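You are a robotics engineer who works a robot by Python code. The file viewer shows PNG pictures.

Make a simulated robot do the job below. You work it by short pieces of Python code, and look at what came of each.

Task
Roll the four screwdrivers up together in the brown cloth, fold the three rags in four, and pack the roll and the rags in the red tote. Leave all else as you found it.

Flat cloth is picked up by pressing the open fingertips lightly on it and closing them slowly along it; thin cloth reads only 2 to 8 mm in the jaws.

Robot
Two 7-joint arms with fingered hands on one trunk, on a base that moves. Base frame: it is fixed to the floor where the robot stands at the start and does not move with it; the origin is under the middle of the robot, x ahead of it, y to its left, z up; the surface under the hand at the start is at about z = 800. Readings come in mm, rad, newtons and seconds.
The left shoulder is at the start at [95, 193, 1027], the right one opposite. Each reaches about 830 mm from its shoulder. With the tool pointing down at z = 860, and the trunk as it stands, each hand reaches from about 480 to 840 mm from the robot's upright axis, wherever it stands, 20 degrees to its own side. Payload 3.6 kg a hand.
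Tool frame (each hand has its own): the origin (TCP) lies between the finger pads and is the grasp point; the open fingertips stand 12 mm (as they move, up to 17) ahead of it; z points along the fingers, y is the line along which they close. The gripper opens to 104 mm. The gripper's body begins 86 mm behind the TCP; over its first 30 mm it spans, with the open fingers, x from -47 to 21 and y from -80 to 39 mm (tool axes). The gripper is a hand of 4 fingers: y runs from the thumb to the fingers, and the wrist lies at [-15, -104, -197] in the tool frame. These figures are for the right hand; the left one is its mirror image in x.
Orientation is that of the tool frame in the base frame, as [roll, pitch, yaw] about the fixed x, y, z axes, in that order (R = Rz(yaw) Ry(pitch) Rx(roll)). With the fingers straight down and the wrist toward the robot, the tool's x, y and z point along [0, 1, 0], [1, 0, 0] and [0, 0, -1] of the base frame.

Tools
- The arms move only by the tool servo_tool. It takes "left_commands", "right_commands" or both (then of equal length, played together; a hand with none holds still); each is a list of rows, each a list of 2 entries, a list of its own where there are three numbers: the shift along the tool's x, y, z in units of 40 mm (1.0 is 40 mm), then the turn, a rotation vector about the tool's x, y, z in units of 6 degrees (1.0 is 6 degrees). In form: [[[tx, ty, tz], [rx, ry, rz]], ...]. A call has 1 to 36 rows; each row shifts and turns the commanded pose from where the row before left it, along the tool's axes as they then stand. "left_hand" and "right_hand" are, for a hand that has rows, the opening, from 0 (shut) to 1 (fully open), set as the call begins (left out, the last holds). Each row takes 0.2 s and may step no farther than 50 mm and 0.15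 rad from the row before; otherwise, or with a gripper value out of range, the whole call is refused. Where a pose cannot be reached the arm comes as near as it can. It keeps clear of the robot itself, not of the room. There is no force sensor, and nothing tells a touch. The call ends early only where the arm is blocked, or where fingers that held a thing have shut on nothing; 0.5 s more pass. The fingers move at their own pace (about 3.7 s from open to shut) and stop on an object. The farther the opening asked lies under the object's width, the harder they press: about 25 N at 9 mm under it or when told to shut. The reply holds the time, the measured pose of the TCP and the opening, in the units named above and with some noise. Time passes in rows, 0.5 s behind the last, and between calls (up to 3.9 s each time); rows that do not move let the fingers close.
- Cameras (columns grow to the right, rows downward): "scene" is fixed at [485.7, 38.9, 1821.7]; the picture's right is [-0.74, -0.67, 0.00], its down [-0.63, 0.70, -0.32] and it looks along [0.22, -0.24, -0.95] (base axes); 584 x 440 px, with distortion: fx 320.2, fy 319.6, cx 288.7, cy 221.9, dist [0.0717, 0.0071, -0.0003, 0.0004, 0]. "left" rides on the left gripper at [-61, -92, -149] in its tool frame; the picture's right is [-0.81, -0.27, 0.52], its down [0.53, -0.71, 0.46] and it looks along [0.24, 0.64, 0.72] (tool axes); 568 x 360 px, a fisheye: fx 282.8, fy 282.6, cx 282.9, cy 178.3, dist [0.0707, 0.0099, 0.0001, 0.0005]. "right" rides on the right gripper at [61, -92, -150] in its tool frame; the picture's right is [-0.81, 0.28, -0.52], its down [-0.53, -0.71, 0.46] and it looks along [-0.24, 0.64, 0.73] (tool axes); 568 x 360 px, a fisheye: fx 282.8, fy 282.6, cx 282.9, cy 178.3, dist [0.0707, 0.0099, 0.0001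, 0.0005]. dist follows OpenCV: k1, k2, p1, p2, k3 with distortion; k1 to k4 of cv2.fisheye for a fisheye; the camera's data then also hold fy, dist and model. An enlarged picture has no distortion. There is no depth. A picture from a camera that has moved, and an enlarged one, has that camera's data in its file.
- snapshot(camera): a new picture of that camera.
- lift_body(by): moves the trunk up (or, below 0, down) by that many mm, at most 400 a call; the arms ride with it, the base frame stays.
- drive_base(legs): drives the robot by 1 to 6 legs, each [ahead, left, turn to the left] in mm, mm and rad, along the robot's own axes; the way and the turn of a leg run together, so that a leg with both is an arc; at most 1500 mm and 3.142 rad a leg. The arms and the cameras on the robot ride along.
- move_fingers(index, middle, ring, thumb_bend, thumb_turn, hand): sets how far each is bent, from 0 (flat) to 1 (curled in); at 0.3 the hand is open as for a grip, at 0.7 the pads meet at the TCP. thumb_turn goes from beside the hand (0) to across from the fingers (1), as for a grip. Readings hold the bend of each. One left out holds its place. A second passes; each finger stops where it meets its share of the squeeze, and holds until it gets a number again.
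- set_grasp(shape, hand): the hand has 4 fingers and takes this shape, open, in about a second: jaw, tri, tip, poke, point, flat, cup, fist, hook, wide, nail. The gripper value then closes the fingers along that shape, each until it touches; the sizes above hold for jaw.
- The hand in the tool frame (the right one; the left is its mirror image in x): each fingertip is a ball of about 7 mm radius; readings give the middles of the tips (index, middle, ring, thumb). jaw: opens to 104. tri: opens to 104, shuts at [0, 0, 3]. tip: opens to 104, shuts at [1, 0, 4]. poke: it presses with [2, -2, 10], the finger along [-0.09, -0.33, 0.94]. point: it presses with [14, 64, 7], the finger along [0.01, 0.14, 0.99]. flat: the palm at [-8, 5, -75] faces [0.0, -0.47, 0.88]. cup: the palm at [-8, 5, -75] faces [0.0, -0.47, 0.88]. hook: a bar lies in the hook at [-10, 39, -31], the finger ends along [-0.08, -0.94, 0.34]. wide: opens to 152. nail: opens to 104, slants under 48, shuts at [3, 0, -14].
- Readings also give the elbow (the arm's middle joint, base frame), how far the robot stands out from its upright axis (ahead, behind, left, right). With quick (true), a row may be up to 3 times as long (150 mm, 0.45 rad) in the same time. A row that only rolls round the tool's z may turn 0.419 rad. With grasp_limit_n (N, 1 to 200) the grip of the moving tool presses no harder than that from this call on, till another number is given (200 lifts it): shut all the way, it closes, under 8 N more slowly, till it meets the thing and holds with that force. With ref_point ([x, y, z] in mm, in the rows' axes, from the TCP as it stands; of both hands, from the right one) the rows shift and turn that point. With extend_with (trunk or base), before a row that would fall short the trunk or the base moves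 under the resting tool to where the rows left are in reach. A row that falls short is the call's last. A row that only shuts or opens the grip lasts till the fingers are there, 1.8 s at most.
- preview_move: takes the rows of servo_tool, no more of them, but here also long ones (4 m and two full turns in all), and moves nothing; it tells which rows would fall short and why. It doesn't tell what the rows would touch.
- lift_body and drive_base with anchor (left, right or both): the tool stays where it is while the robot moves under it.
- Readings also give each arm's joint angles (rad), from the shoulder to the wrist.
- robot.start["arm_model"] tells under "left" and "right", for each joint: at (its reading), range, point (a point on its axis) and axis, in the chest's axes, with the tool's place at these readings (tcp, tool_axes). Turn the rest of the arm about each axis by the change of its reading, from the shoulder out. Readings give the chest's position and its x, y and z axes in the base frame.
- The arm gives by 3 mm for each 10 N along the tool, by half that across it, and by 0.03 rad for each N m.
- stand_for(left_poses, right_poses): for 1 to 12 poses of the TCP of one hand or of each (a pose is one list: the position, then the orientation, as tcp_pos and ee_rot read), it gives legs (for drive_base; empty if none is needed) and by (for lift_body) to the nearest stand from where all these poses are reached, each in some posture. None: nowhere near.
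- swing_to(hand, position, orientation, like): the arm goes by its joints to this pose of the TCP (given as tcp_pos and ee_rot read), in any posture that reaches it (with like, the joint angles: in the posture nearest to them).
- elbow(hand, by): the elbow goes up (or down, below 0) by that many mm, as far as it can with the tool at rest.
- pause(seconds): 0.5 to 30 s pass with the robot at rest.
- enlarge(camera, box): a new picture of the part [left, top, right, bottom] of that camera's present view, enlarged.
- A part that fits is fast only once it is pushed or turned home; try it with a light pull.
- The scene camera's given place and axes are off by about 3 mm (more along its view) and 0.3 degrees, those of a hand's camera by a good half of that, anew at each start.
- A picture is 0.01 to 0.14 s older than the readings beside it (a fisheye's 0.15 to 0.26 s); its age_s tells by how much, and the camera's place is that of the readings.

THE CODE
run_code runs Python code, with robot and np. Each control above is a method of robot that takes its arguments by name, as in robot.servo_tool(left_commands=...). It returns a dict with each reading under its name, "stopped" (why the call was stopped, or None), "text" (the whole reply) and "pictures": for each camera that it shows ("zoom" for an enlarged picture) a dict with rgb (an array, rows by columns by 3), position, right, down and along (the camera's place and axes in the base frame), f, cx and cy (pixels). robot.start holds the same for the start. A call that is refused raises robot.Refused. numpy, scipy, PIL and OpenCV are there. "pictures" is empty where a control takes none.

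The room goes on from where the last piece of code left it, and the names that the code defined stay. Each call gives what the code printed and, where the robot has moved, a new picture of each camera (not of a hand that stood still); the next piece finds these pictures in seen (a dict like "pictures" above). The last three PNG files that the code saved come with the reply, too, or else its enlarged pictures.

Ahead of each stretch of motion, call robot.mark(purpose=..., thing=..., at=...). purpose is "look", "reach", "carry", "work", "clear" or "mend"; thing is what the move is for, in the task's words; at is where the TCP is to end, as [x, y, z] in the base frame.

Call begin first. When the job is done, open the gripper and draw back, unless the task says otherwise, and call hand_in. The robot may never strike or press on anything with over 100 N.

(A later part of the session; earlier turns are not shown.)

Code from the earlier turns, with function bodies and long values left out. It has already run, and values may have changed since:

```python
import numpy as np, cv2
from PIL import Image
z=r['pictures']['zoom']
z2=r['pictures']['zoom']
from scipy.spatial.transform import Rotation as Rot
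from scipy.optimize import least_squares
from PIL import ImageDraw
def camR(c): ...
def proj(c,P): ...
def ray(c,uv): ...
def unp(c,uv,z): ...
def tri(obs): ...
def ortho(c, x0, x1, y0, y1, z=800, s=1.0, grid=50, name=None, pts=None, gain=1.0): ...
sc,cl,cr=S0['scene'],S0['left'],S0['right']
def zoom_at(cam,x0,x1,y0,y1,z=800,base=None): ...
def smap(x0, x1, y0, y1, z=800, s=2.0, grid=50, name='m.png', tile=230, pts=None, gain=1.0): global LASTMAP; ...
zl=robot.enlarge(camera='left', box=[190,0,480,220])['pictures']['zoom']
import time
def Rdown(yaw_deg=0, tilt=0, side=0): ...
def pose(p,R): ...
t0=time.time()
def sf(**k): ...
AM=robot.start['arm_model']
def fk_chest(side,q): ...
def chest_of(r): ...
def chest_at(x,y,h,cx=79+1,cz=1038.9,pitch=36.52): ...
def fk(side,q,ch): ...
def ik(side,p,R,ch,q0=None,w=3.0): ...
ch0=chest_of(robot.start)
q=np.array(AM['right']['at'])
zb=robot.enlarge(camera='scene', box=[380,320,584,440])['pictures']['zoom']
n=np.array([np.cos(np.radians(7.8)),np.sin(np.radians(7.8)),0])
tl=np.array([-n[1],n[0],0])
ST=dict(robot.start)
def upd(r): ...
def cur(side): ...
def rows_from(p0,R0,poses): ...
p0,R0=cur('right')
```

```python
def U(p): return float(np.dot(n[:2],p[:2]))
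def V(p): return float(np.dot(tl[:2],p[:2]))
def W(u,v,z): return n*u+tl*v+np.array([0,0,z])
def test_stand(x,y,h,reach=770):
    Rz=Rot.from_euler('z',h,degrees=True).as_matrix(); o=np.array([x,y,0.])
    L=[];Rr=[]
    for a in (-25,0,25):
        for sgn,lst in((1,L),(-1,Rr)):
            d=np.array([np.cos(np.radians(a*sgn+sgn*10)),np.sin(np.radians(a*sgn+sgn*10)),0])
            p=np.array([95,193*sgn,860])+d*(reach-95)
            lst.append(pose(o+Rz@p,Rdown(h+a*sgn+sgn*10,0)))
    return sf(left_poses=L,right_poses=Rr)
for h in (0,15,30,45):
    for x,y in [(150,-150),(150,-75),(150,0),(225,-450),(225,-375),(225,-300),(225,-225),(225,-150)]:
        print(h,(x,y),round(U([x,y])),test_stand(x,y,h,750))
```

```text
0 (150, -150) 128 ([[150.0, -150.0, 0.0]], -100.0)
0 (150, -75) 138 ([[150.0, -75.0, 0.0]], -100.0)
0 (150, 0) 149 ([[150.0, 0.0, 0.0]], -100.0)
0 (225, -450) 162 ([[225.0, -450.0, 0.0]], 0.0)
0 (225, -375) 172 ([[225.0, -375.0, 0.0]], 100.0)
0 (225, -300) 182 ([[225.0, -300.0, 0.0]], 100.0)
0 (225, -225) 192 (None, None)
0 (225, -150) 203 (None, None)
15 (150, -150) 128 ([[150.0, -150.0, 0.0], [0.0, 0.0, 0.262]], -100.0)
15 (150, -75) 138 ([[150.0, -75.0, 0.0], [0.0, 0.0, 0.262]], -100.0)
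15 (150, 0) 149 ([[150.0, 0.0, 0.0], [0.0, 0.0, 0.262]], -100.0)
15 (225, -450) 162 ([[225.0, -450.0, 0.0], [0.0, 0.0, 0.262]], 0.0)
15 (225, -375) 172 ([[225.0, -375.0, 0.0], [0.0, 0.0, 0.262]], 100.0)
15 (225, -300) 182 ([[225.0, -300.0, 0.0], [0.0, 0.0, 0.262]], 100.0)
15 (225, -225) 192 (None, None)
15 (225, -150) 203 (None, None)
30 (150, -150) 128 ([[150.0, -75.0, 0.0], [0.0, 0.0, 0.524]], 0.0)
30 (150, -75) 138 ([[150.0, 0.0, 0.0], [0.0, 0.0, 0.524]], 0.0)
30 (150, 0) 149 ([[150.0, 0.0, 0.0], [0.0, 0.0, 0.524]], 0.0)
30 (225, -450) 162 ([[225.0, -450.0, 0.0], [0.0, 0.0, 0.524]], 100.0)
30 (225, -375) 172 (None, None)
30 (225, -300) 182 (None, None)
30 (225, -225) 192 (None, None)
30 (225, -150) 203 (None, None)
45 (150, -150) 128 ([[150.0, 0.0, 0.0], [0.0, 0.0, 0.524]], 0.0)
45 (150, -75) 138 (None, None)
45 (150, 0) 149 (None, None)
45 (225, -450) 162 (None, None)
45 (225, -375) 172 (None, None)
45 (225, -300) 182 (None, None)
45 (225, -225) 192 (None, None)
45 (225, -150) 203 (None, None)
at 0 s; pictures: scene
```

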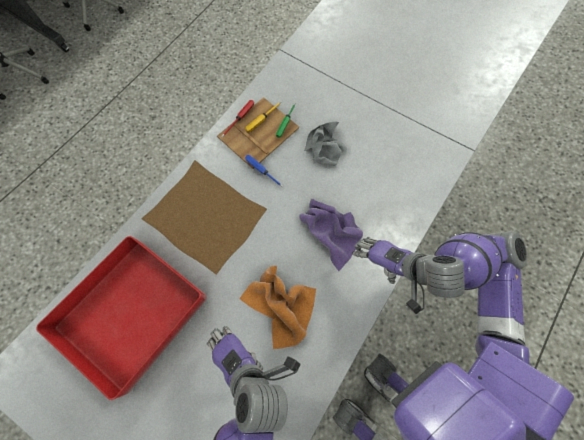

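```python
zs=robot.enlarge(camera='scene', box=[215,92,310,164])['pictures']['zoom']; Image.fromarray(zs['rgb']).resize((zs['rgb'].shape[1]*2,zs['rgb'].shape[0]*2),Image.LANCZOS).save('z1.png')
zr2=robot.enlarge(camera='right', box=[312,45,407,120])['pictures']['zoom']; Image.fromarray(zr2['rgb']).resize((zr2['rgb'].shape[1]*2,zr2['rgb'].shape[0]*2),Image.LANCZOS).save('z2.png')
print(zs['rgb'].shape,zr2['rgb'].shape)
targets={'green':([975,-470,824],Rdown(17,15)),'blue':([945,-298,822],Rdown(90,0)),'yel':([1060,-415,824],Rdown(-2,15)),'red':([1128,-432,824],Rdown(7,18)),
 'plL':(W(880,-130,816),Rdown(7.8,15)),'plR':(W(860,-230,816),Rdown(7.8,0)),'redup':([1120,-432,890],Rdown(7,18))}
for h,u0 in ((30,148),(45,125),(60,125)):
    for v0 in (-300,-350,-400,-450):
        o=W(u0,v0,0); ch=chest_at(o[0],o[1],h); out=[]
        for k,(p,R) in targets.items():
            q,e=ik('right',np.array(p,float),R,ch); out.append(f"{k}:{e:.0f}/{q[3]:.2f}")
        print(h,u0,v0,' '.join(out))
```

```text
(443, 584, 3) (568, 568, 3)
30 148 -300 green:0/1.45 blue:1/0.57 yel:0/1.09 red:6/0.24 plL:0/1.29 plR:0/1.45 redup:1/0.42
30 148 -350 green:0/1.55 blue:1/0.65 yel:0/1.15 red:1/0.44 plL:0/1.07 plR:0/1.32 redup:0/0.62
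30 148 -400 green:0/1.62 blue:1/0.67 yel:0/1.17 red:1/0.57 plL:0/0.77 plR:0/1.15 redup:0/0.71
30 148 -450 green:0/1.66 blue:1/0.62 yel:0/1.15 red:0/0.61 plL:8/0.22 plR:0/0.91 redup:0/0.74
45 125 -300 green:0/1.38 blue:1/0.56 yel:0/1.07 red:10/0.22 plL:0/1.48 plR:0/1.59 redup:3/0.33
45 125 -350 green:0/1.50 blue:1/0.70 yel:0/1.16 red:1/0.40 plL:0/1.32 plR:0/1.49 redup:1/0.59
45 125 -400 green:0/1.60 blue:0/0.76 yel:0/1.21 red:0/0.60 plL:0/1.11 plR:0/1.36 redup:0/0.74
45 125 -450 green:0/1.66 blue:0/0.77 yel:0/1.22 red:0/0.69 plL:0/0.81 plR:0/1.18 redup:0/0.81
60 125 -300 green:0/1.30 blue:0/0.59 yel:0/1.07 red:12/0.21 plL:0/1.69 plR:0/1.74 redup:5/0.25
60 125 -350 green:0/1.46 blue:0/0.78 yel:0/1.19 red:1/0.43 plL:0/1.57 plR:0/1.68 redup:0/0.61
60 125 -400 green:0/1.58 blue:0/0.89 yel:0/1.27 red:0/0.69 plL:0/1.42 plR:0/1.58 redup:0/0.81
60 125 -450 green:0/1.68 blue:0/0.94 yel:0/1.32 red:0/0.82 plL:0/1.22 plR:0/1.46 redup:0/0.92
at 0 s; pictures: z1.png, z2.png
```

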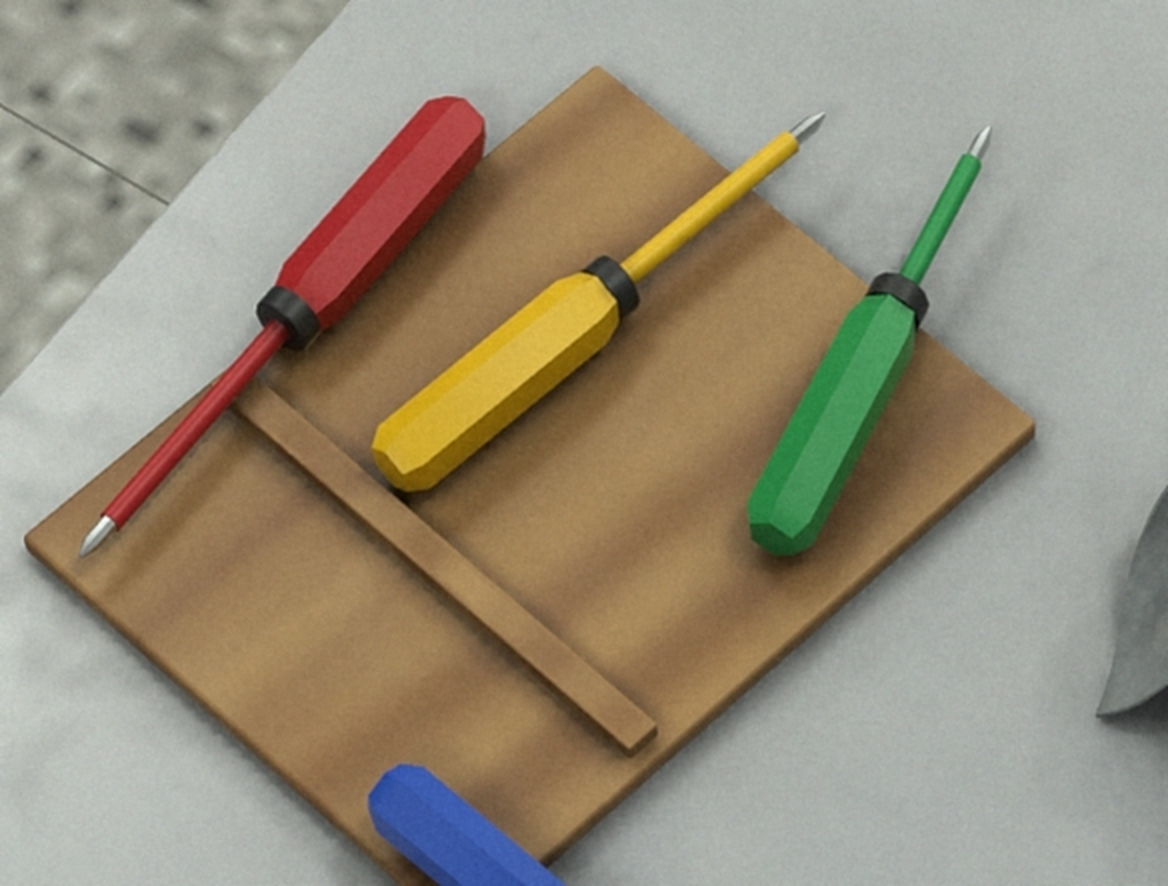

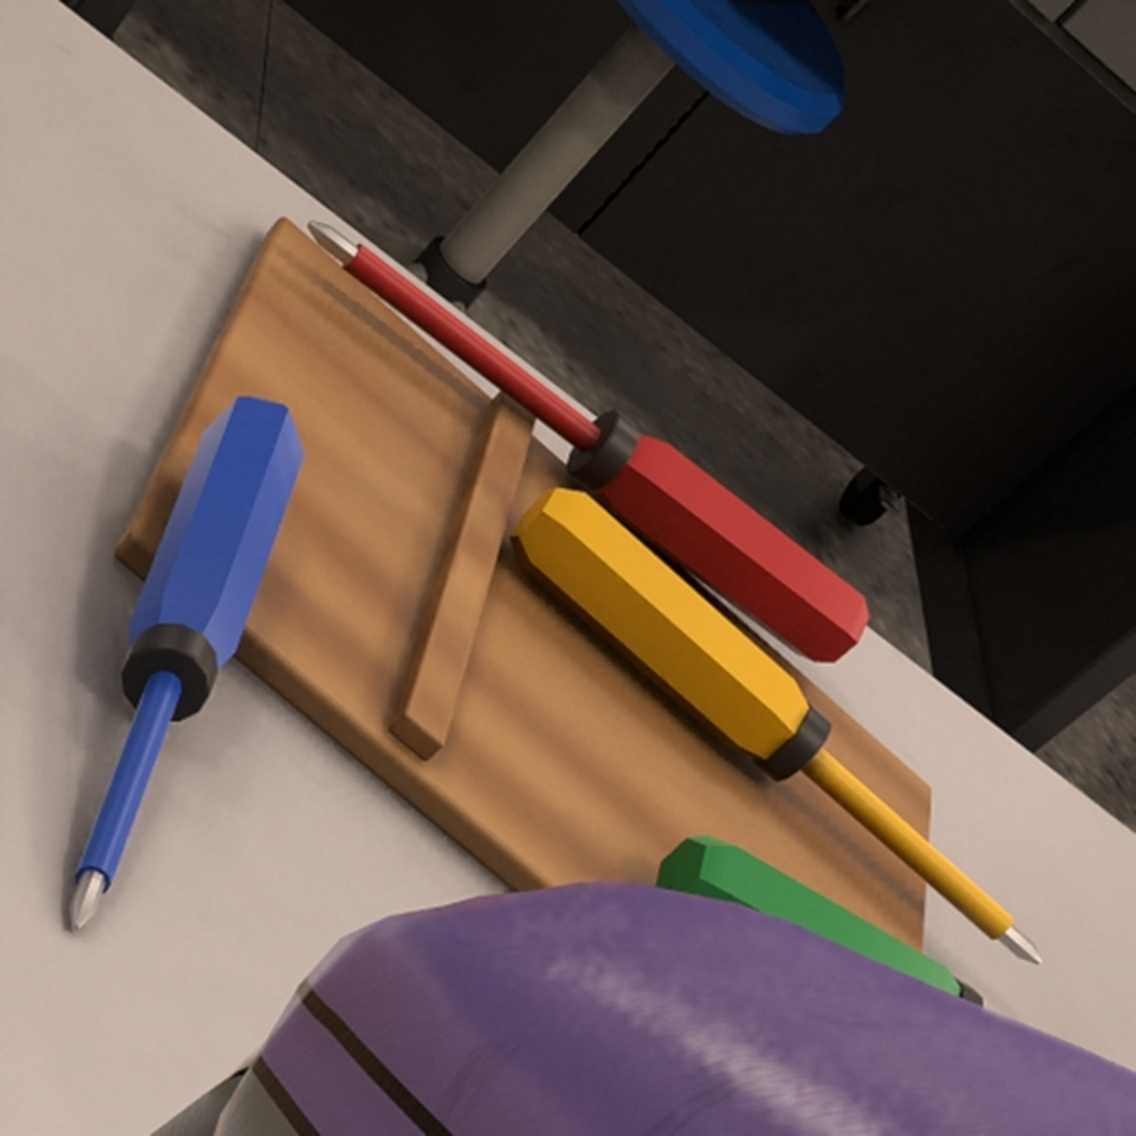

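```python
CMD={}
def sync(side=None):
    for s in ([side] if side else ['left','right']): CMD[s]=cur(s)
sync()
def show(r,keys=('time','stopped')):
    print({k:r.get(k) for k in keys})
def brief():
    for s in('left','right'):
        p,R=cur(s); cp,cR=CMD[s]
        print(s,'p',p.round(1),'uv',round(U(p),1),round(V(p),1),'err',(p-cp).round(1),'rot',round(np.degrees(np.linalg.norm(Rot.from_matrix(cR.T@R).as_rotvec())),2),'gap',ST[s+'_finger_gap'],'q',ST[s+'_joint angles'],'el',ST[s+'_elbow'])
    print('t',ST['time'],'base',ST['robot x, y, heading'],'chest',ST['chest position'])
def drive_to(x,y,h_deg,anchor=None):
    bx,by,bh=ST['robot x, y, heading']; th=np.radians(h_deg)-bh
    d=np.array([[np.cos(bh),np.sin(bh)],[-np.sin(bh),np.cos(bh)]])@np.array([x-bx,y-by])
    if abs(th)>1e-4:
        Vm=np.array([[np.sin(th),-(1-np.cos(th))],[1-np.cos(th),np.sin(th)]])/th; d=np.linalg.solve(Vm,d)
    k=dict(legs=[[float(d[0]),float(d[1]),float(th)]])
    if anchor: k['anchor']=anchor
    print('leg',np.round(k['legs'],3)); t0=time.time()
    r=upd(robot.drive_base(**k)); sync(); print('stopped:',r['stopped'],'wall',round(time.time()-t0,1)); return r
robot.mark(purpose='reach',thing='green screwdriver',at=[972,-462,832])
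o=W(145,-405,0)
r=drive_to(o[0],o[1],30)
print(r['text']); print(U(ST['robot x, y, heading']),V(ST['robot x, y, heading']))
```

```text
leg [[  95.008 -424.814    0.523]]
stopped: None wall 2.6
time: 4.4
left_tcp_pos: [608.0, 15.7, 1000.0]
left_ee_rot: [-3.14, 0.0, 2.089]
left_finger_gap: 103.8
left_shape: jaw
left_bend: [0.3, 0.3, 0.3, 0.3, 0.97]
left_fingertips: [[-6.0, 57.6, 3.0], [10.7, 58.6, 4.6], [27.7, 59.7, -0.5], [-0.5, -59.5, 1.5]]
left_joint angles: [2.354, 0.768, -1.183, 1.916, 1.248, -1.71, 1.056]
left_elbow: [295.0, 126.0, 1073.0]
right_tcp_pos: [695.8, -373.8, 956.4]
right_ee_rot: [3.138, 0.002, 2.089]
right_finger_gap: 103.8
right_shape: jaw
right_bend: [0.3, 0.3, 0.3, 0.3, 0.97]
right_fingertips: [[6.5, 57.1, 3.4], [-11.3, 58.7, 3.6], [-28.1, 59.2, 0.2], [0.0, -58.6, 1.7]]
right_joint angles: [1.758, 1.168, -0.501, 2.393, 1.325, -1.833, 0.979]
right_elbow: [631.0, -678.0, 991.0]
trunk travel left (down, up): [-255.0, 282.0]
robot x, y, heading: [194.1, -380.9, 0.518]
stands out: [630.0, 290.0, 460.0, 550.0]
chest position: [266.5, -339.3, 1038.9]
chest axes: [[0.6983, 0.3976, -0.5952], [-0.495, 0.8689, -0.0002], [0.5171, 0.2947, 0.8036]]
140.61009429528067 -403.71824504507134
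at 4 s; pictures: scene, right, left
```

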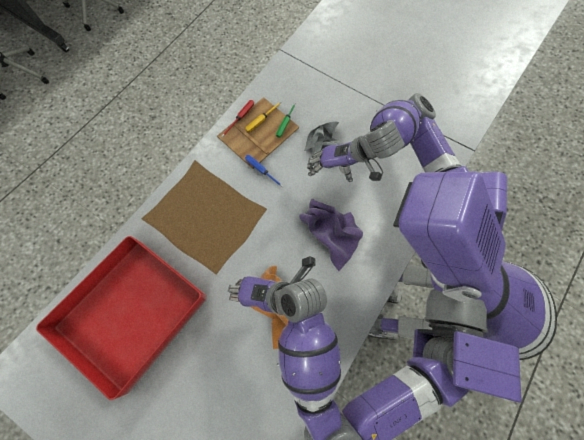

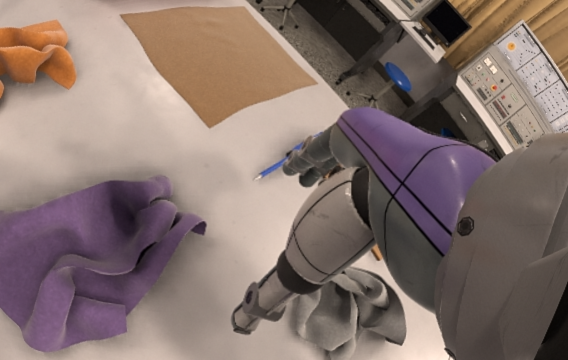

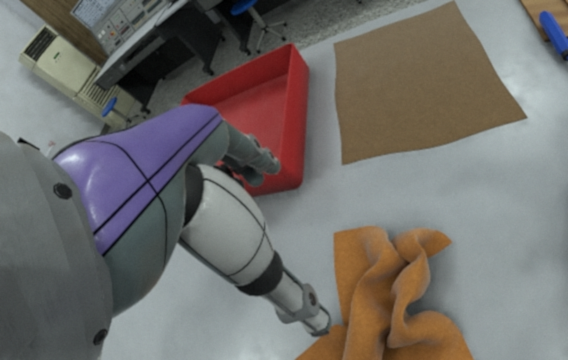

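```python
def crop_at(cam,P,base,half=22):
    uv=proj(base,P); h,w=base['rgb'].shape[:2]
    b=[int(np.clip(uv[0]-half,0,w-2*half)),int(np.clip(uv[1]-half,0,h-2*half))]; b+= [b[0]+2*half,b[1]+2*half]
    return robot.enlarge(camera=cam,box=b)['pictures']['zoom']
def patch(c,P,size=240,mm=40):
    # patch about the projected point; returns image and the map patch px -> picture px
    uv=proj(c,P); d=np.linalg.norm(np.asarray(P)-c['position'])
    e=np.cross(np.asarray(P)-c['position'],c['down']); e/=np.linalg.norm(e)
    k=np.linalg.norm(proj(c,np.asarray(P)+e)-uv)*mm/size
    g=np.arange(size)-size/2; X,Y=np.meshgrid(uv[0]+g*k,uv[1]+g*k)
    im=cv2.remap(c['rgb'],X.astype(np.float32),Y.astype(np.float32),cv2.INTER_CUBIC)
    return im,(lambda a,b,uv=uv,k=k:(uv[0]+(a-size/2)*k,uv[1]+(b-size/2)*k))
def sheet(items,name,cols=5,size=240,mm=40):
    rows=(len(items)+cols-1)//cols; I=Image.new('RGB',(cols*size,rows*size)); D=ImageDraw.Draw(I,'RGBA'); maps=[]
    for i,(lab,c,P) in enumerate(items):
        im,f=patch(c,P,size,mm); ox,oy=(i%cols)*size,(i//cols)*size; I.paste(Image.fromarray(im),(ox,oy))
        D.text((ox+3,oy+3),f'{i} {lab}',fill=(255,255,0,255)); D.rectangle([ox,oy,ox+size,oy+size],outline=(0,0,0,255))
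        D.ellipse([ox+size/2-1.5,oy+size/2-1.5,ox+size/2+1.5,oy+size/2+1.5],fill=(255,0,0,255))
        maps.append(lambda a,b,f=f,ox=ox,oy=oy:f(a-ox,b-oy))
    I.save(name); return maps
FP={'NR':[803,-203,802],'NL':[770,67,802],'FR':[1122,-169,802],'FL':[1090,100,802],'bt':[819,-301,803],'orR':[506,-112,802],'orFL':[663,71,802],'puNL':[487,-201,802],'puR':[587,-384,803]}
S1=dict(seen); items=[]; meta=[]
def add(lab,cam,c,key): items.append((f'{key} {lab}',c,FP[key])); meta.append((key,cam,c))
for key in FP:
    if key not in('orR',): add('scene','scene',crop_at('scene',FP[key],sc,30),key)
    else: add('scene','scene',z2,key)
for key in('NR','NL','FR','FL','bt','puR'): add('R1','right',crop_at('right',FP[key],S1['right'],35),key)
for key in('NR','NL','FR','FL','orFL'): add('L1','left',crop_at('left',FP[key],S1['left'],35),key)
for key in('NR','NL','FR','FL','orFL'): add('L0','left',zl,key)
add('L0','left',cl,'orR')
for key in('NR','NL','orR','puNL'): add('R0','right',cr,key)
add('R0','right',zr2,'bt')
maps=sheet(items,'z1.png',cols=7,size=180,mm=40)
```

```text
at 4 s; pictures: z1.png
```

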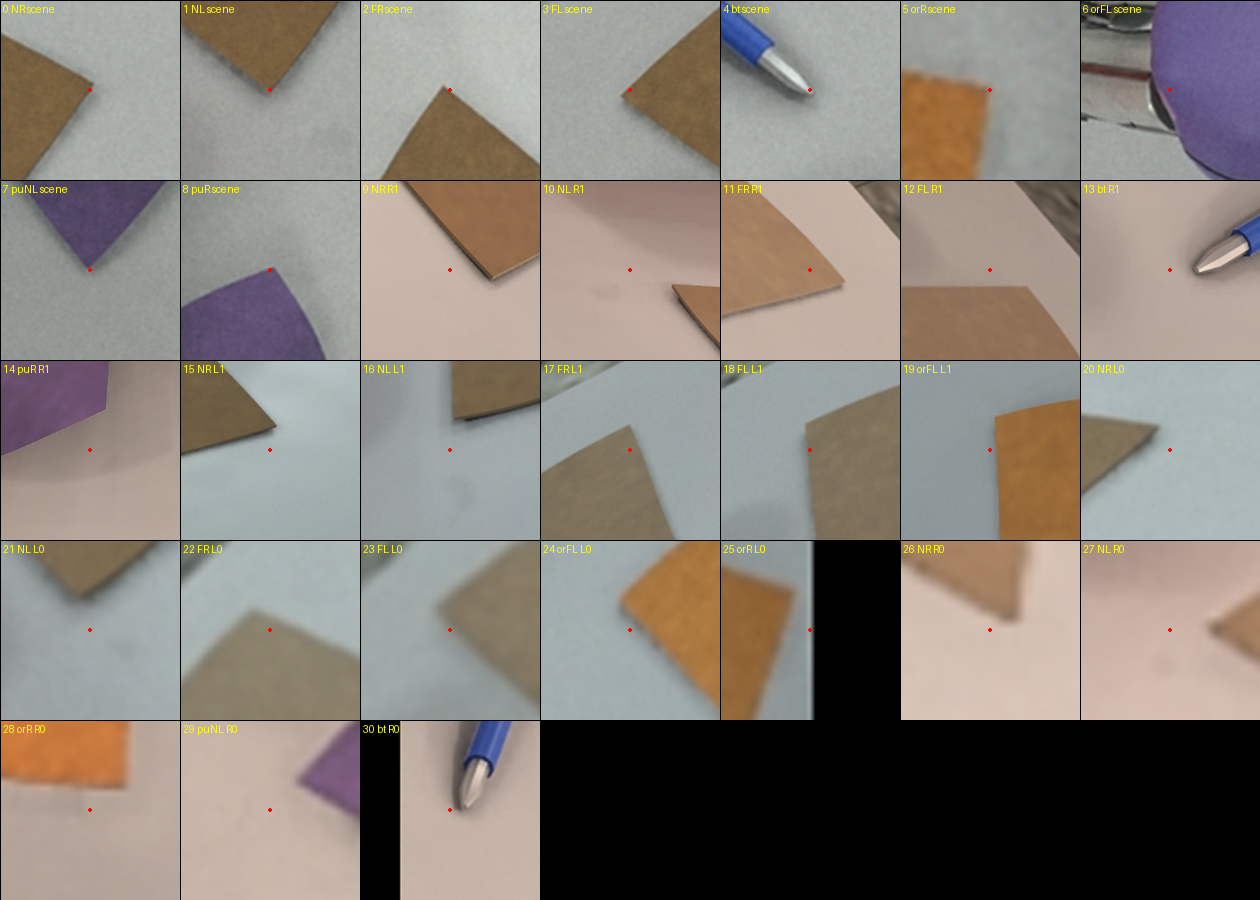

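```python
clicks={0:(94,83),1:(269,92),2:(444,87),3:(622,96),4:(812,94),5:(990,87),7:(89,268),8:(274,267),9:(493,278),10:(673,285),11:(845,283),12:(1027,286),13:(1196,271),14:(106,408),15:(276,426),16:(454,419),17:(630,425),18:(805,424),19:(994,417),20:(1160,426),21:(79,597),22:(254,607),23:(433,608),24:(618,600),25:(795,589),26:(1019,624),27:(1207,628),28:(127,788),29:(297,780),30:(461,809)}
OBS=[(meta[i][0],meta[i][1],meta[i][2],maps[i](*uv)) for i,uv in clicks.items()]
OBS.append(('orFL','scene',z2,(131,293)))
CAL={'scene':np.zeros(6),'left':np.zeros(6),'right':np.zeros(6)}
def fixc(c,cam,cal=None):
    e=(cal or CAL)[cam]; R=camR(c); R2=Rot.from_rotvec(e[3:]).as_matrix()@R
    d=dict(c); d['position']=np.asarray(c['position'])+R.T@e[:3]; d['right'],d['down'],d['along']=R2; return d
def BA(OBS,FP,flat=(),extra=None):
    keys=sorted(set(o[0] for o in OBS))
    def unpack(x):
        return {'scene':x[0:6]*[1,1,1,1e-3,1e-3,1e-3],'left':x[6:12]*[1,1,1,1e-3,1e-3,1e-3],'right':x[12:18]*[1,1,1,1e-3,1e-3,1e-3]},{k:x[19+3*i:22+3*i] for i,k in enumerate(keys)}
    def f(x):
        cal,P=unpack(x); res=[]
        for k,cam,c,uv in OBS:
            cc=fixc(c,cam,cal); v=ray(cc,uv); d=P[k]-cc['position']
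            res+=list(np.cross(v,d)/(0.5+0.0008*np.linalg.norm(d)))
        res+=list(x[0:6]/[3,3,5,5,5,5])+list(x[6:12]/[1.8,1.8,2.5,3,3,3])+list(x[12:18]/[1.8,1.8,2.5,3,3,3])
        res+=[(P[k][2]-x[18])/0.7 for k in flat]
        if extra: res+=extra(cal,P,x[18])
        return np.array(res)
    x0=np.r_[np.zeros(18),803,np.concatenate([FP[k] for k in keys])]
    s=least_squares(f,x0); cal,P=unpack(s.x)
    C=np.linalg.inv(s.jac.T@s.jac)
    print('rms',np.sqrt(np.mean(s.fun[:3*len(OBS)]**2)),'flat z',s.x[18],'+-',np.sqrt(C[18,18]))
    for k in keys: print(k,P[k].round(1))
    print(s.x[:18].reshape(3,6).round(1))
    return cal,P
cal,PP=BA(OBS,FP,flat=('NR','NL','FR','FL'))
```

```text
rms 0.24746946522832333 flat z 803.0517642123522 +- 2.2190783060708323
FL [1098.    99.6  802.9]
FR [1131.3 -171.8  802.9]
NL [777.3  64.5 803.2]
NR [ 810.6 -206.8  803.3]
bt [ 825.4 -302.8  802.1]
orFL [669.7  68.3 803.8]
orR [ 513.8 -114.4  805.1]
puNL [ 494.7 -201.7  805.7]
puR [ 591.8 -376.2  828.4]
[[-1.2 -1.6  2.3 -4.1  2.6 -1.9]
 [ 1.   0.4  0.2 -0.2 -0.7 -0.3]
 [-0.2 -0.3 -2.4 -1.2  0.8  0.9]]
at 4 s; pictures: none, as the robot has not moved
```

```python
CAL=cal
_zoom_at=zoom_at
def zoom_at(cam,x0,x1,y0,y1,z=800,base=None): return fixc(_zoom_at(cam,x0,x1,y0,y1,z,base),cam)
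Zs=fixc(zs,'scene'); Zr=fixc(zr2,'right'); Z=fixc(z,'scene')
h=lambda a,b:((a-0.5)/2,(b-0.5)/2)
print('red tip',tri([(Zs,h(80,555)),(Zr,h(309,223))]))
print('red collar',tri([(Zs,h(288,318)),(Zr,h(603,449))]))
print('red butt',tri([(Zs,h(464,116)),(Zr,h(848,634))]))
print('yel tip',tri([(Zs,h(825,114)),(Zr,h(1041,961))]))
print('yel collar',tri([(Zs,h(611,285)),(Zr,h(794,745))]))
print('yel butt',tri([(Zs,h(392,470)),(Zr,h(528,522))]))
print('board FL top',tri([(Zs,h(25,540)),(Zr,h(281,218))]))
print('board FR top',tri([(Zs,h(597,66)),(Zr,h(930,788))]))
print('board NL top',tri([(Z,(192,320)),(Zr,h(116,548))]))
print('batten near top',tri([(Zs,h(633,750)),(Zr,h(392,724))]))
print('blue collar',tri([(Z,(239,337)),(Zr,h(171,668))]))
print('blue butt',tri([(Z,(169,277)),(Zr,h(265,415))]))
print('green butt',tri([(Zs,h(777,538)),(Zr,h(676,860))]))
for nm,uv in(('g tip',(990,126)),('g collar',(899,300)),('g butt',(777,538))): print(nm,unp(Zs,h(*uv),821).round(1))
smap(800,1170,-620,-260,821,3,50,'m1.png',tile=190)
```

```text
red tip (array([1117.3, -293.7,  820.4]), [0.1, 0.1])
red collar (array([1130. , -393. ,  820.8]), [0.0, 0.0])
red butt (array([1141.2, -481.2,  821.8]), [0.4, 0.4])
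yel tip (array([1059.5, -555. ,  821.6]), [0.3, 0.3])
yel collar (array([1066.2, -466.6,  820.1]), [0.2, 0.2])
yel butt (array([1071. , -376.7,  817.7]), [0.2, 0.2])
board FL top (array([1141.1, -290.6,  808. ]), [0.2, 0.2])
board FR top (array([1131.9, -528.6,  808.9]), [0.2, 0.2])
board NL top (array([ 956.3, -284.8,  802.7]), [1.7, 1.7])
batten near top (array([ 955.5, -356.9,  811.4]), [1.1, 1.1])
blue collar (array([ 904.6, -299.4,  815.2]), [0.1, 0.1])
blue butt (array([ 992.5, -295.8,  830. ]), [0.6, 0.6])
green butt (array([ 967.3, -431.5,  823.2]), [1.7, 1.7])
g tip [1019.1 -586.   821. ]
g collar [ 997.4 -520.3  821. ]
g butt [ 968.3 -434.3  821. ]
at 4 s; pictures: m1.png
```

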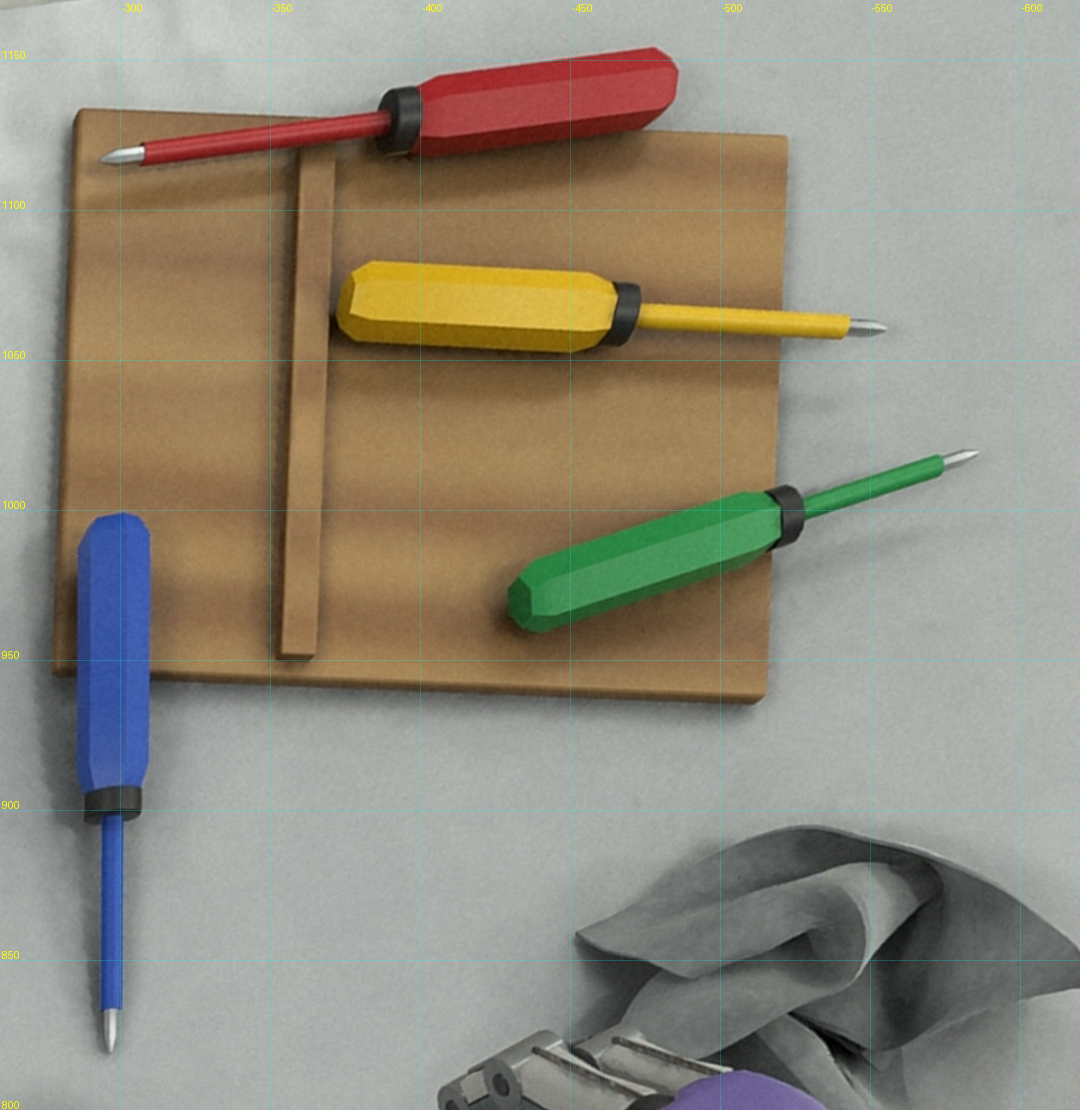

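```python
from scipy.spatial.transform import Slerp
from scipy.ndimage import gaussian_filter1d
def plan(paths,vel=40,wmax=0.13,blend=20,acc=0.45):
    # paths: {side:[(p,R),...]} equal lengths; vel: mm per row, one number or one per leg
    sides=list(paths); m=len(paths[sides[0]]); vel=np.broadcast_to(np.asarray(vel,float),(m,))
    K={s:[CMD[s]]+[(np.asarray(p,float),R) for p,R in paths[s]] for s in sides}
    L=[max(max(np.linalg.norm(K[s][i+1][0]-K[s][i][0]),200*np.linalg.norm(Rot.from_matrix(K[s][i][1].T@K[s][i+1][1]).as_rotvec())) for s in sides)+1e-6 for i in range(m)]
    S=np.r_[0,np.cumsum(L)]; N=int(max(60,S[-1]*2)); g=np.linspace(0,S[-1],N); t=np.interp(g,S,np.arange(m+1))
    D={}
    for s in sides:
        P=np.stack([np.interp(t,np.arange(m+1),[k[0][j] for k in K[s]]) for j in range(3)],1)
        Q=Slerp(np.arange(m+1),Rot.from_matrix([k[1] for k in K[s]]))(t).as_quat()
        for i in range(1,N):
            if Q[i]@Q[i-1]<0: Q[i]*=-1
        if blend and m>1:
            sg=blend/2/(g[1]-g[0]); pad=min(N-1,int(4*sg)+1)
            def sm(A):
                B=np.r_[2*A[0]-A[pad:0:-1],A,2*A[-1]-A[-2:-pad-2:-1]]; return gaussian_filter1d(B,sg,axis=0,mode='nearest')[pad:pad+N]
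            P2=sm(P); Q2=sm(Q); P2[0],P2[-1],Q2[0],Q2[-1]=P[0],P[-1],Q[0],Q[-1]; P,Q=P2,Q2
        D[s]=(P,Rot.from_quat(Q))
    seg=np.minimum(t[:-1].astype(int),m-1); ds=np.diff(g)
    c=np.max([np.maximum(np.linalg.norm(np.diff(D[s][0],axis=0),axis=1)/vel[seg],(D[s][1][:-1].inv()*D[s][1][1:]).magnitude()/wmax) for s in sides],0)
    v=np.minimum(ds/np.maximum(c,1e-9),80.); v=np.r_[v,v[-1]]; a=acc*40; v[0]=min(v[0],3); v[-1]=min(v[-1],3)
    for i in range(1,N): v[i]=min(v[i],np.sqrt(v[i-1]**2+2*a*ds[i-1]))
    for i in range(N-2,-1,-1): v[i]=min(v[i],np.sqrt(v[i+1]**2+2*a*ds[i]))
    T=np.r_[0,np.cumsum(np.maximum(ds/((v[1:]+v[:-1])/2),c))]; nr=max(1,int(np.ceil(T[-1])))
    idx=np.interp(np.linspace(0,T[-1],nr+1)[1:],T,np.arange(N)); out={}
    for s in sides:
        P,Q=D[s]; RR=Slerp(np.arange(N),Q)(np.clip(idx,0,N-1)).as_matrix()
        out[s]=[(np.array([np.interp(i,np.arange(N),P[:,j]) for j in range(3)]),R) for i,R in zip(idx,RR)]
    return out
def check(P,quiet=False):
    k={s+'_commands':rows_from(*CMD[s],P[s][:36]) for s in P}
    r=robot.preview_move(**k); t=r['text'].split('\n')
    t=[a for a in t if 'fingertips at' not in a]
    if not quiet: print(len(next(iter(P.values()))),'rows:',' | '.join(t))
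    return 'every row is in reach' in r['text']
def play(P,grip=None,pre=0,post=0,limit=None,**kw):
    P={s:[CMD[s]]*pre+list(P[s])+[P[s][-1] if len(P[s]) else CMD[s]]*post for s in P}
    nr=len(next(iter(P.values()))); r=None
    for i in range(0,nr,36):
        k={s+'_commands':rows_from(*CMD[s],P[s][i:i+36]) for s in P}
        if i==0:
            for s,gv in (grip or {}).items(): k[s+'_hand']=float(gv)
            if limit: k['grasp_limit_n']=limit
        r=upd(robot.servo_tool(**k,**kw))
        for s in P: CMD[s]=P[s][min(i+36,nr)-1]
        if r['stopped']:
            print('STOPPED:',r['stopped']); 
            for s in P: sync(s)
            break
    return r
def go(paths,vel=40,grip=None,pre=0,post=0,limit=None,blend=20,wmax=0.13,force=False,**kw):
    P=plan(paths,vel,wmax,blend)
    if not check(P) and not force: raise RuntimeError('not in reach')
    return play(P,grip,pre,post,limit,**kw)
def hold(grip,nrows=1,limit=None):
    return play({s:[CMD[s]]*nrows for s in grip},grip,limit=limit)
def tips(side):
    p,R=cur(side); return p+np.array(ST[side+'_fingertips'])@R.T
def view(cam,box=None,name='v.png',pts=None,scale=2):
    c=fixc(robot.enlarge(camera=cam,box=box)['pictures']['zoom'] if box else robot.snapshot(camera=cam)['pictures'][cam],cam)
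    I=Image.fromarray(c['rgb']); I=I.resize((int(I.width*scale),int(I.height*scale)),Image.LANCZOS); D=ImageDraw.Draw(I)
    if pts is not None:
        for uv in proj(c,np.array(pts,float)):
            a,b=(uv+0.5)*scale-0.5; D.ellipse([a-3,b-3,a+3,b+3],outline=(0,255,255))
    if name: I.save(name)
    return c
SD={'green':dict(butt=np.array([968.5,-431,820.5]),collar=np.array([998,-522,820.5]),tip=np.array([1019,-586,820.5])),
    'yellow':dict(butt=np.array([1070.5,-373,820.5]),collar=np.array([1065.5,-468,820.5]),tip=np.array([1060.5,-555,820.5])),
    'red':dict(butt=np.array([1141.5,-485,820.5]),collar=np.array([1130,-393,820.5]),tip=np.array([1117.3,-294,820.5])),
    'blue':dict(butt=np.array([995,-297,830.]),collar=np.array([904.6,-299.4,815.2]),tip=np.array([825.4,-302.3,802.2]))}
def along(k,d):
    a=SD[k]['collar']-SD[k]['butt']; return SD[k]['butt']+a/np.linalg.norm(a)*d
g=along('green',36); Rg=Rdown(18,0)
robot.mark(purpose='reach',thing='green screwdriver',at=list(g+[0,0,9]))
r=go({'right':[(g+[-60,18,105],Rdown(20,0)),(g+[0,0,60],Rg)]},vel=[42,25],grip={'right':0.47},blend=40)
brief(); print(ST['right_fingertips'])
c=view('right',[150,60,450,360],'v.png',[SD[k][j] for k in SD for j in('butt','collar','tip')])
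```

```text
11 rows: every row is in reach
left p [ 608.2   15.3 1000.1] uv 604.6 -67.4 err [ 0.2 -0.4  0.1] rot 0.0 gap 103.8 q [2.354, 0.768, -1.183, 1.916, 1.248, -1.71, 1.056] el [295.0, 125.0, 1073.0]
right p [ 980.  -465.8  880.1] uv 907.7 -594.5 err [ 0.4 -0.6 -0.4] rot 0.21 gap 48.4 q [1.719, 1.012, -0.588, 1.307, 0.979, -1.389, 0.251] el [650.0, -638.0, 964.0]
t 6.9 base [194.3, -381.0, 0.518] chest [266.6, -339.6, 1038.9]
[[7.3, 31.7, 4.2], [-10.4, 31.8, 4.3], [-26.2, 32.0, -0.3], [-0.3, -33.0, 3.2]]
at 7 s; pictures: scene, right, v.png
```

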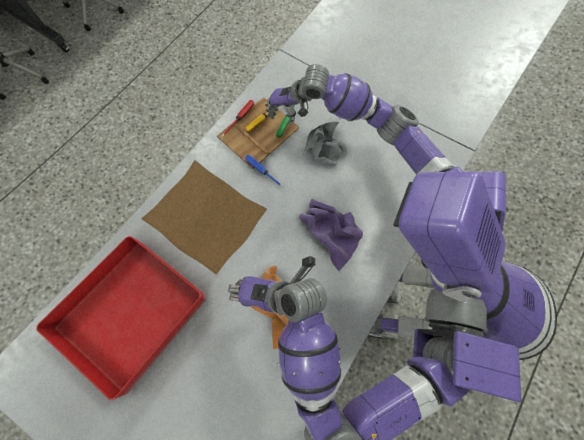

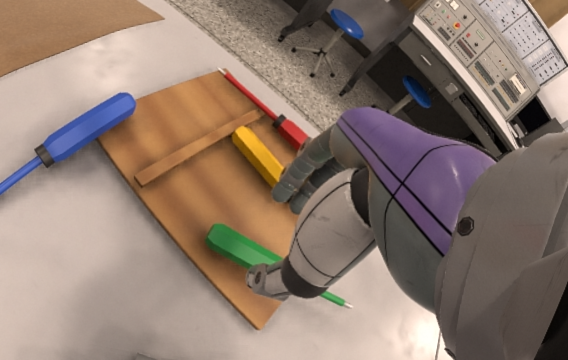

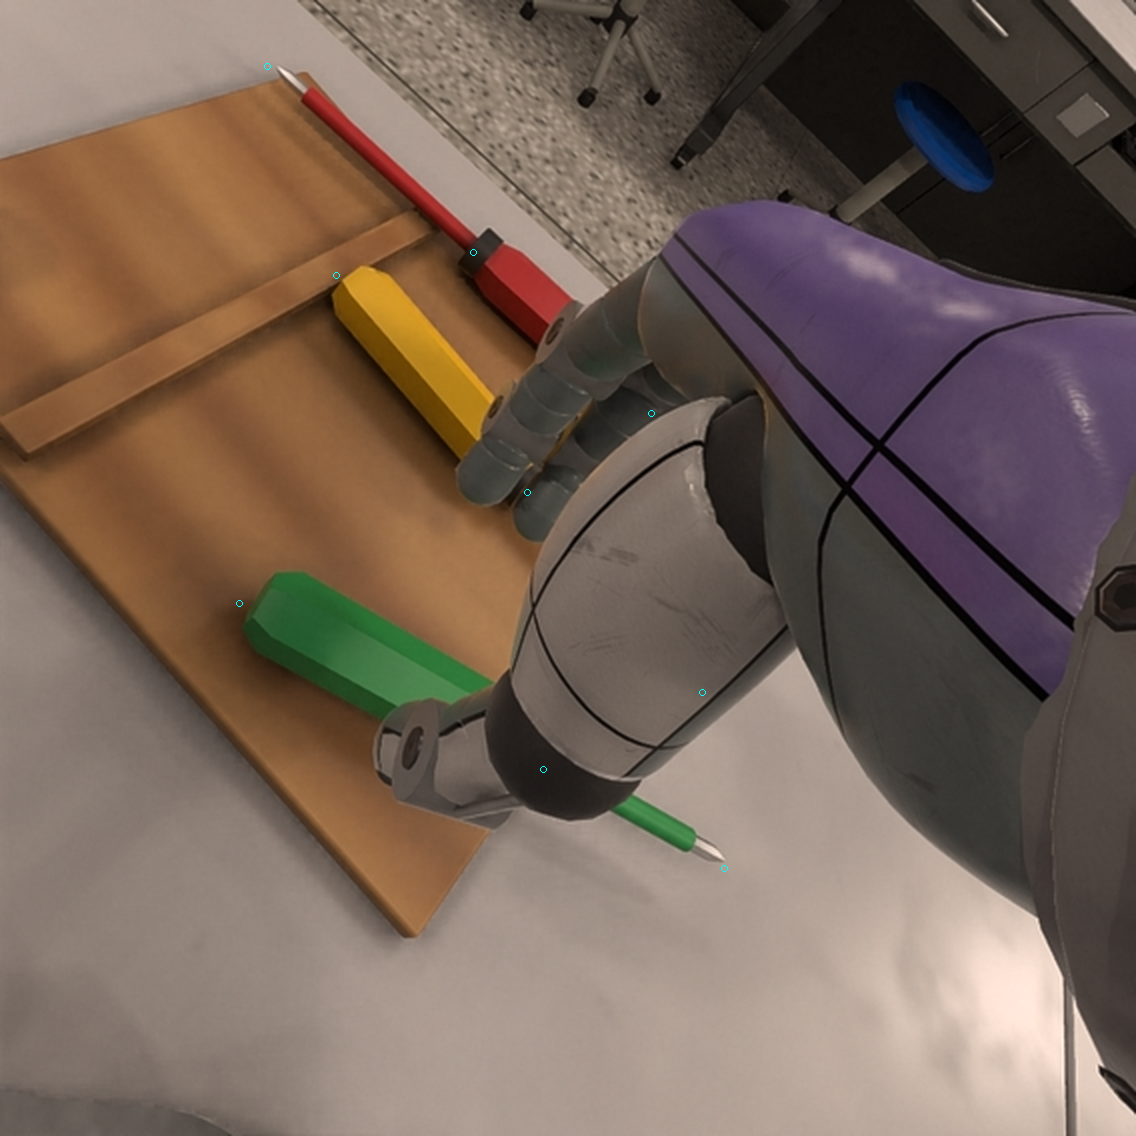

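```python
craw=robot.enlarge(camera='right',box=[150,60,450,360])['pictures']['zoom']
FP.update(rt=[1117,-294,820],gt=[1019,-586,820],yt=[1060,-555,820],bFL=[1141,-290,808],bNR=[942,-520,808],rc=[1130,-393,820])
OBS+=[('rt','right',craw,h(277,66)),('gt','right',craw,h(725,861)),('rt','scene',zs,h(80,555)),('gt','scene',zs,h(990,126)),('rt','right',zr2,h(309,223)),
      ('yt','scene',zs,h(825,114)),('yt','right',zr2,h(1041,961)),('bFL','scene',zs,h(25,540)),('bFL','right',zr2,h(281,218)),('bFL','right',craw,h(305,72)),
      ('bNR','scene',zs,h(1035,424)),('bNR','right',craw,h(412,935)),('rc','scene',zs,h(288,318)),('rc','right',zr2,h(603,449)),('rc','right',craw,h(481,253))]
cal,PP=BA(OBS,FP,flat=('NR','NL','FR','FL'))
CAL=cal
c=fixc(craw,'right'); Zs=fixc(zs,'scene')
print(unp(c,h(262,607),820.5),unp(c,h(440,690),820.5),unp(c,h(349,287),820.5))
for nm,uv in(('g tip',(990,126)),('g collar',(899,300)),('g butt',(777,538)),('y collar',(611,285)),('y butt',(392,470)),('r butt',(464,116))): print(nm,unp(Zs,h(*uv),820.5).round(1))
```

```text
rms 0.28251836467496694 flat z 801.3893112605198 +- 2.0250632323965454
FL [1099.9  100.2  801.2]
FR [1134.  -172.5  801.2]
NL [777.7  64.6 801.5]
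NR [ 811.4 -207.9  801.7]
bFL [1147.1 -293.   805.3]
bNR [ 942.7 -518.3  817.2]
bt [ 826.3 -304.5  800.6]
gt [1028.9 -595.8  808.1]
orFL [669.4  68.2 802.8]
orR [ 513.3 -115.5  803.6]
puNL [ 494.2 -203.2  803.9]
puR [ 591.4 -377.9  829.1]
rc [1134.7 -395.9  818.4]
rt [1121.8 -295.6  818.5]
yt [1063.4 -558.6  819.7]
[[-0.5 -0.8 -1.3 -5.9  3.  -0.2]
 [ 1.4  0.7 -0.3  0.4 -0.8  0.4]
 [ 0.2  1.2 -2.9 -0.8  0.2  1.8]]
[ 971.19092784 -437.22246171  820.5       ] [ 991.27285975 -486.75647736  820.5       ] [1069.83305626 -380.11714186  820.5       ]
g tip [1022.1 -588.8  820.5]
g collar [1000.1 -522.7  820.5]
g butt [ 970.6 -436.3  820.5]
y collar [1068.6 -468.4  820.5]
y butt [1071.8 -377.1  820.5]
r butt [1145.2 -483.3  820.5]
at 7 s; pictures: 155_zoom.png
```

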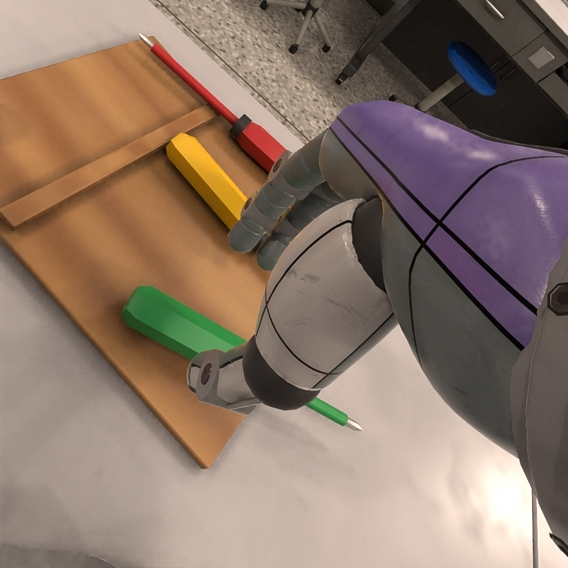

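```python
SD['green'].update(butt=np.array([969.5,-433,820.]),collar=np.array([1000,-523,820.]),tip=np.array([1022,-589,820.]))
SD['yellow'].update(butt=np.array([1071,-375.5,820.]),collar=np.array([1067.5,-469,820.]),tip=np.array([1063.4,-558.6,820.]))
SD['red'].update(butt=np.array([1145.5,-487,819.]),collar=np.array([1134,-395.5,819.]),tip=np.array([1121.5,-295.6,819.]))
SD['blue'].update(butt=np.array([996,-299,828.5]),collar=np.array([905.6,-301.2,813.7]),tip=np.array([826.3,-304.5,800.8]))
g=along('green',36); Rg=Rdown(18.6,0)
r=go({'right':[(g+[0,0,5.5],Rg)]},vel=20)
brief()
r=hold({'right':0.1},1,limit=15); brief(); print(ST['right_fingertips'])
c=view('right',[150,100,400,350],'v.png')
```

```text
4 rows: every row is in reach
left p [ 608.1   15.3 1000. ] uv 604.6 -67.4 err [ 0.1 -0.4  0. ] rot 0.0 gap 103.8 q [2.353, 0.77, -1.183, 1.918, 1.246, -1.71, 1.056] el [295.0, 125.0, 1074.0]
right p [ 981.  -467.3  824.3] uv 908.5 -596.1 err [-0.1 -0.2 -1.2] rot 0.25 gap 48.4 q [1.595, 1.033, -0.613, 1.312, 0.993, -1.246, 0.269] el [640.0, -647.0, 947.0]
t 8.1 base [194.3, -381.0, 0.518] chest [266.5, -339.7, 1039.6]
left p [ 608.1   15.3 1000.1] uv 604.6 -67.4 err [ 0.1 -0.4  0.1] rot 0.0 gap 103.8 q [2.353, 0.768, -1.183, 1.918, 1.246, -1.71, 1.056] el [295.0, 125.0, 1074.0]
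right p [ 980.9 -467.3  825.2] uv 908.4 -596.1 err [-0.2 -0.2 -0.3] rot 0.25 gap 18.3 q [1.597, 1.033, -0.613, 1.312, 0.993, -1.248, 0.267] el [640.0, -647.0, 947.0]
t 9.6 base [194.3, -381.0, 0.518] chest [266.4, -339.7, 1039.6]
[[5.1, 15.2, 4.7], [-11.2, 13.7, 3.4], [-28.3, 12.2, 0.6], [0.8, -16.9, 3.5]]
at 10 s; pictures: scene, right, v.png
```

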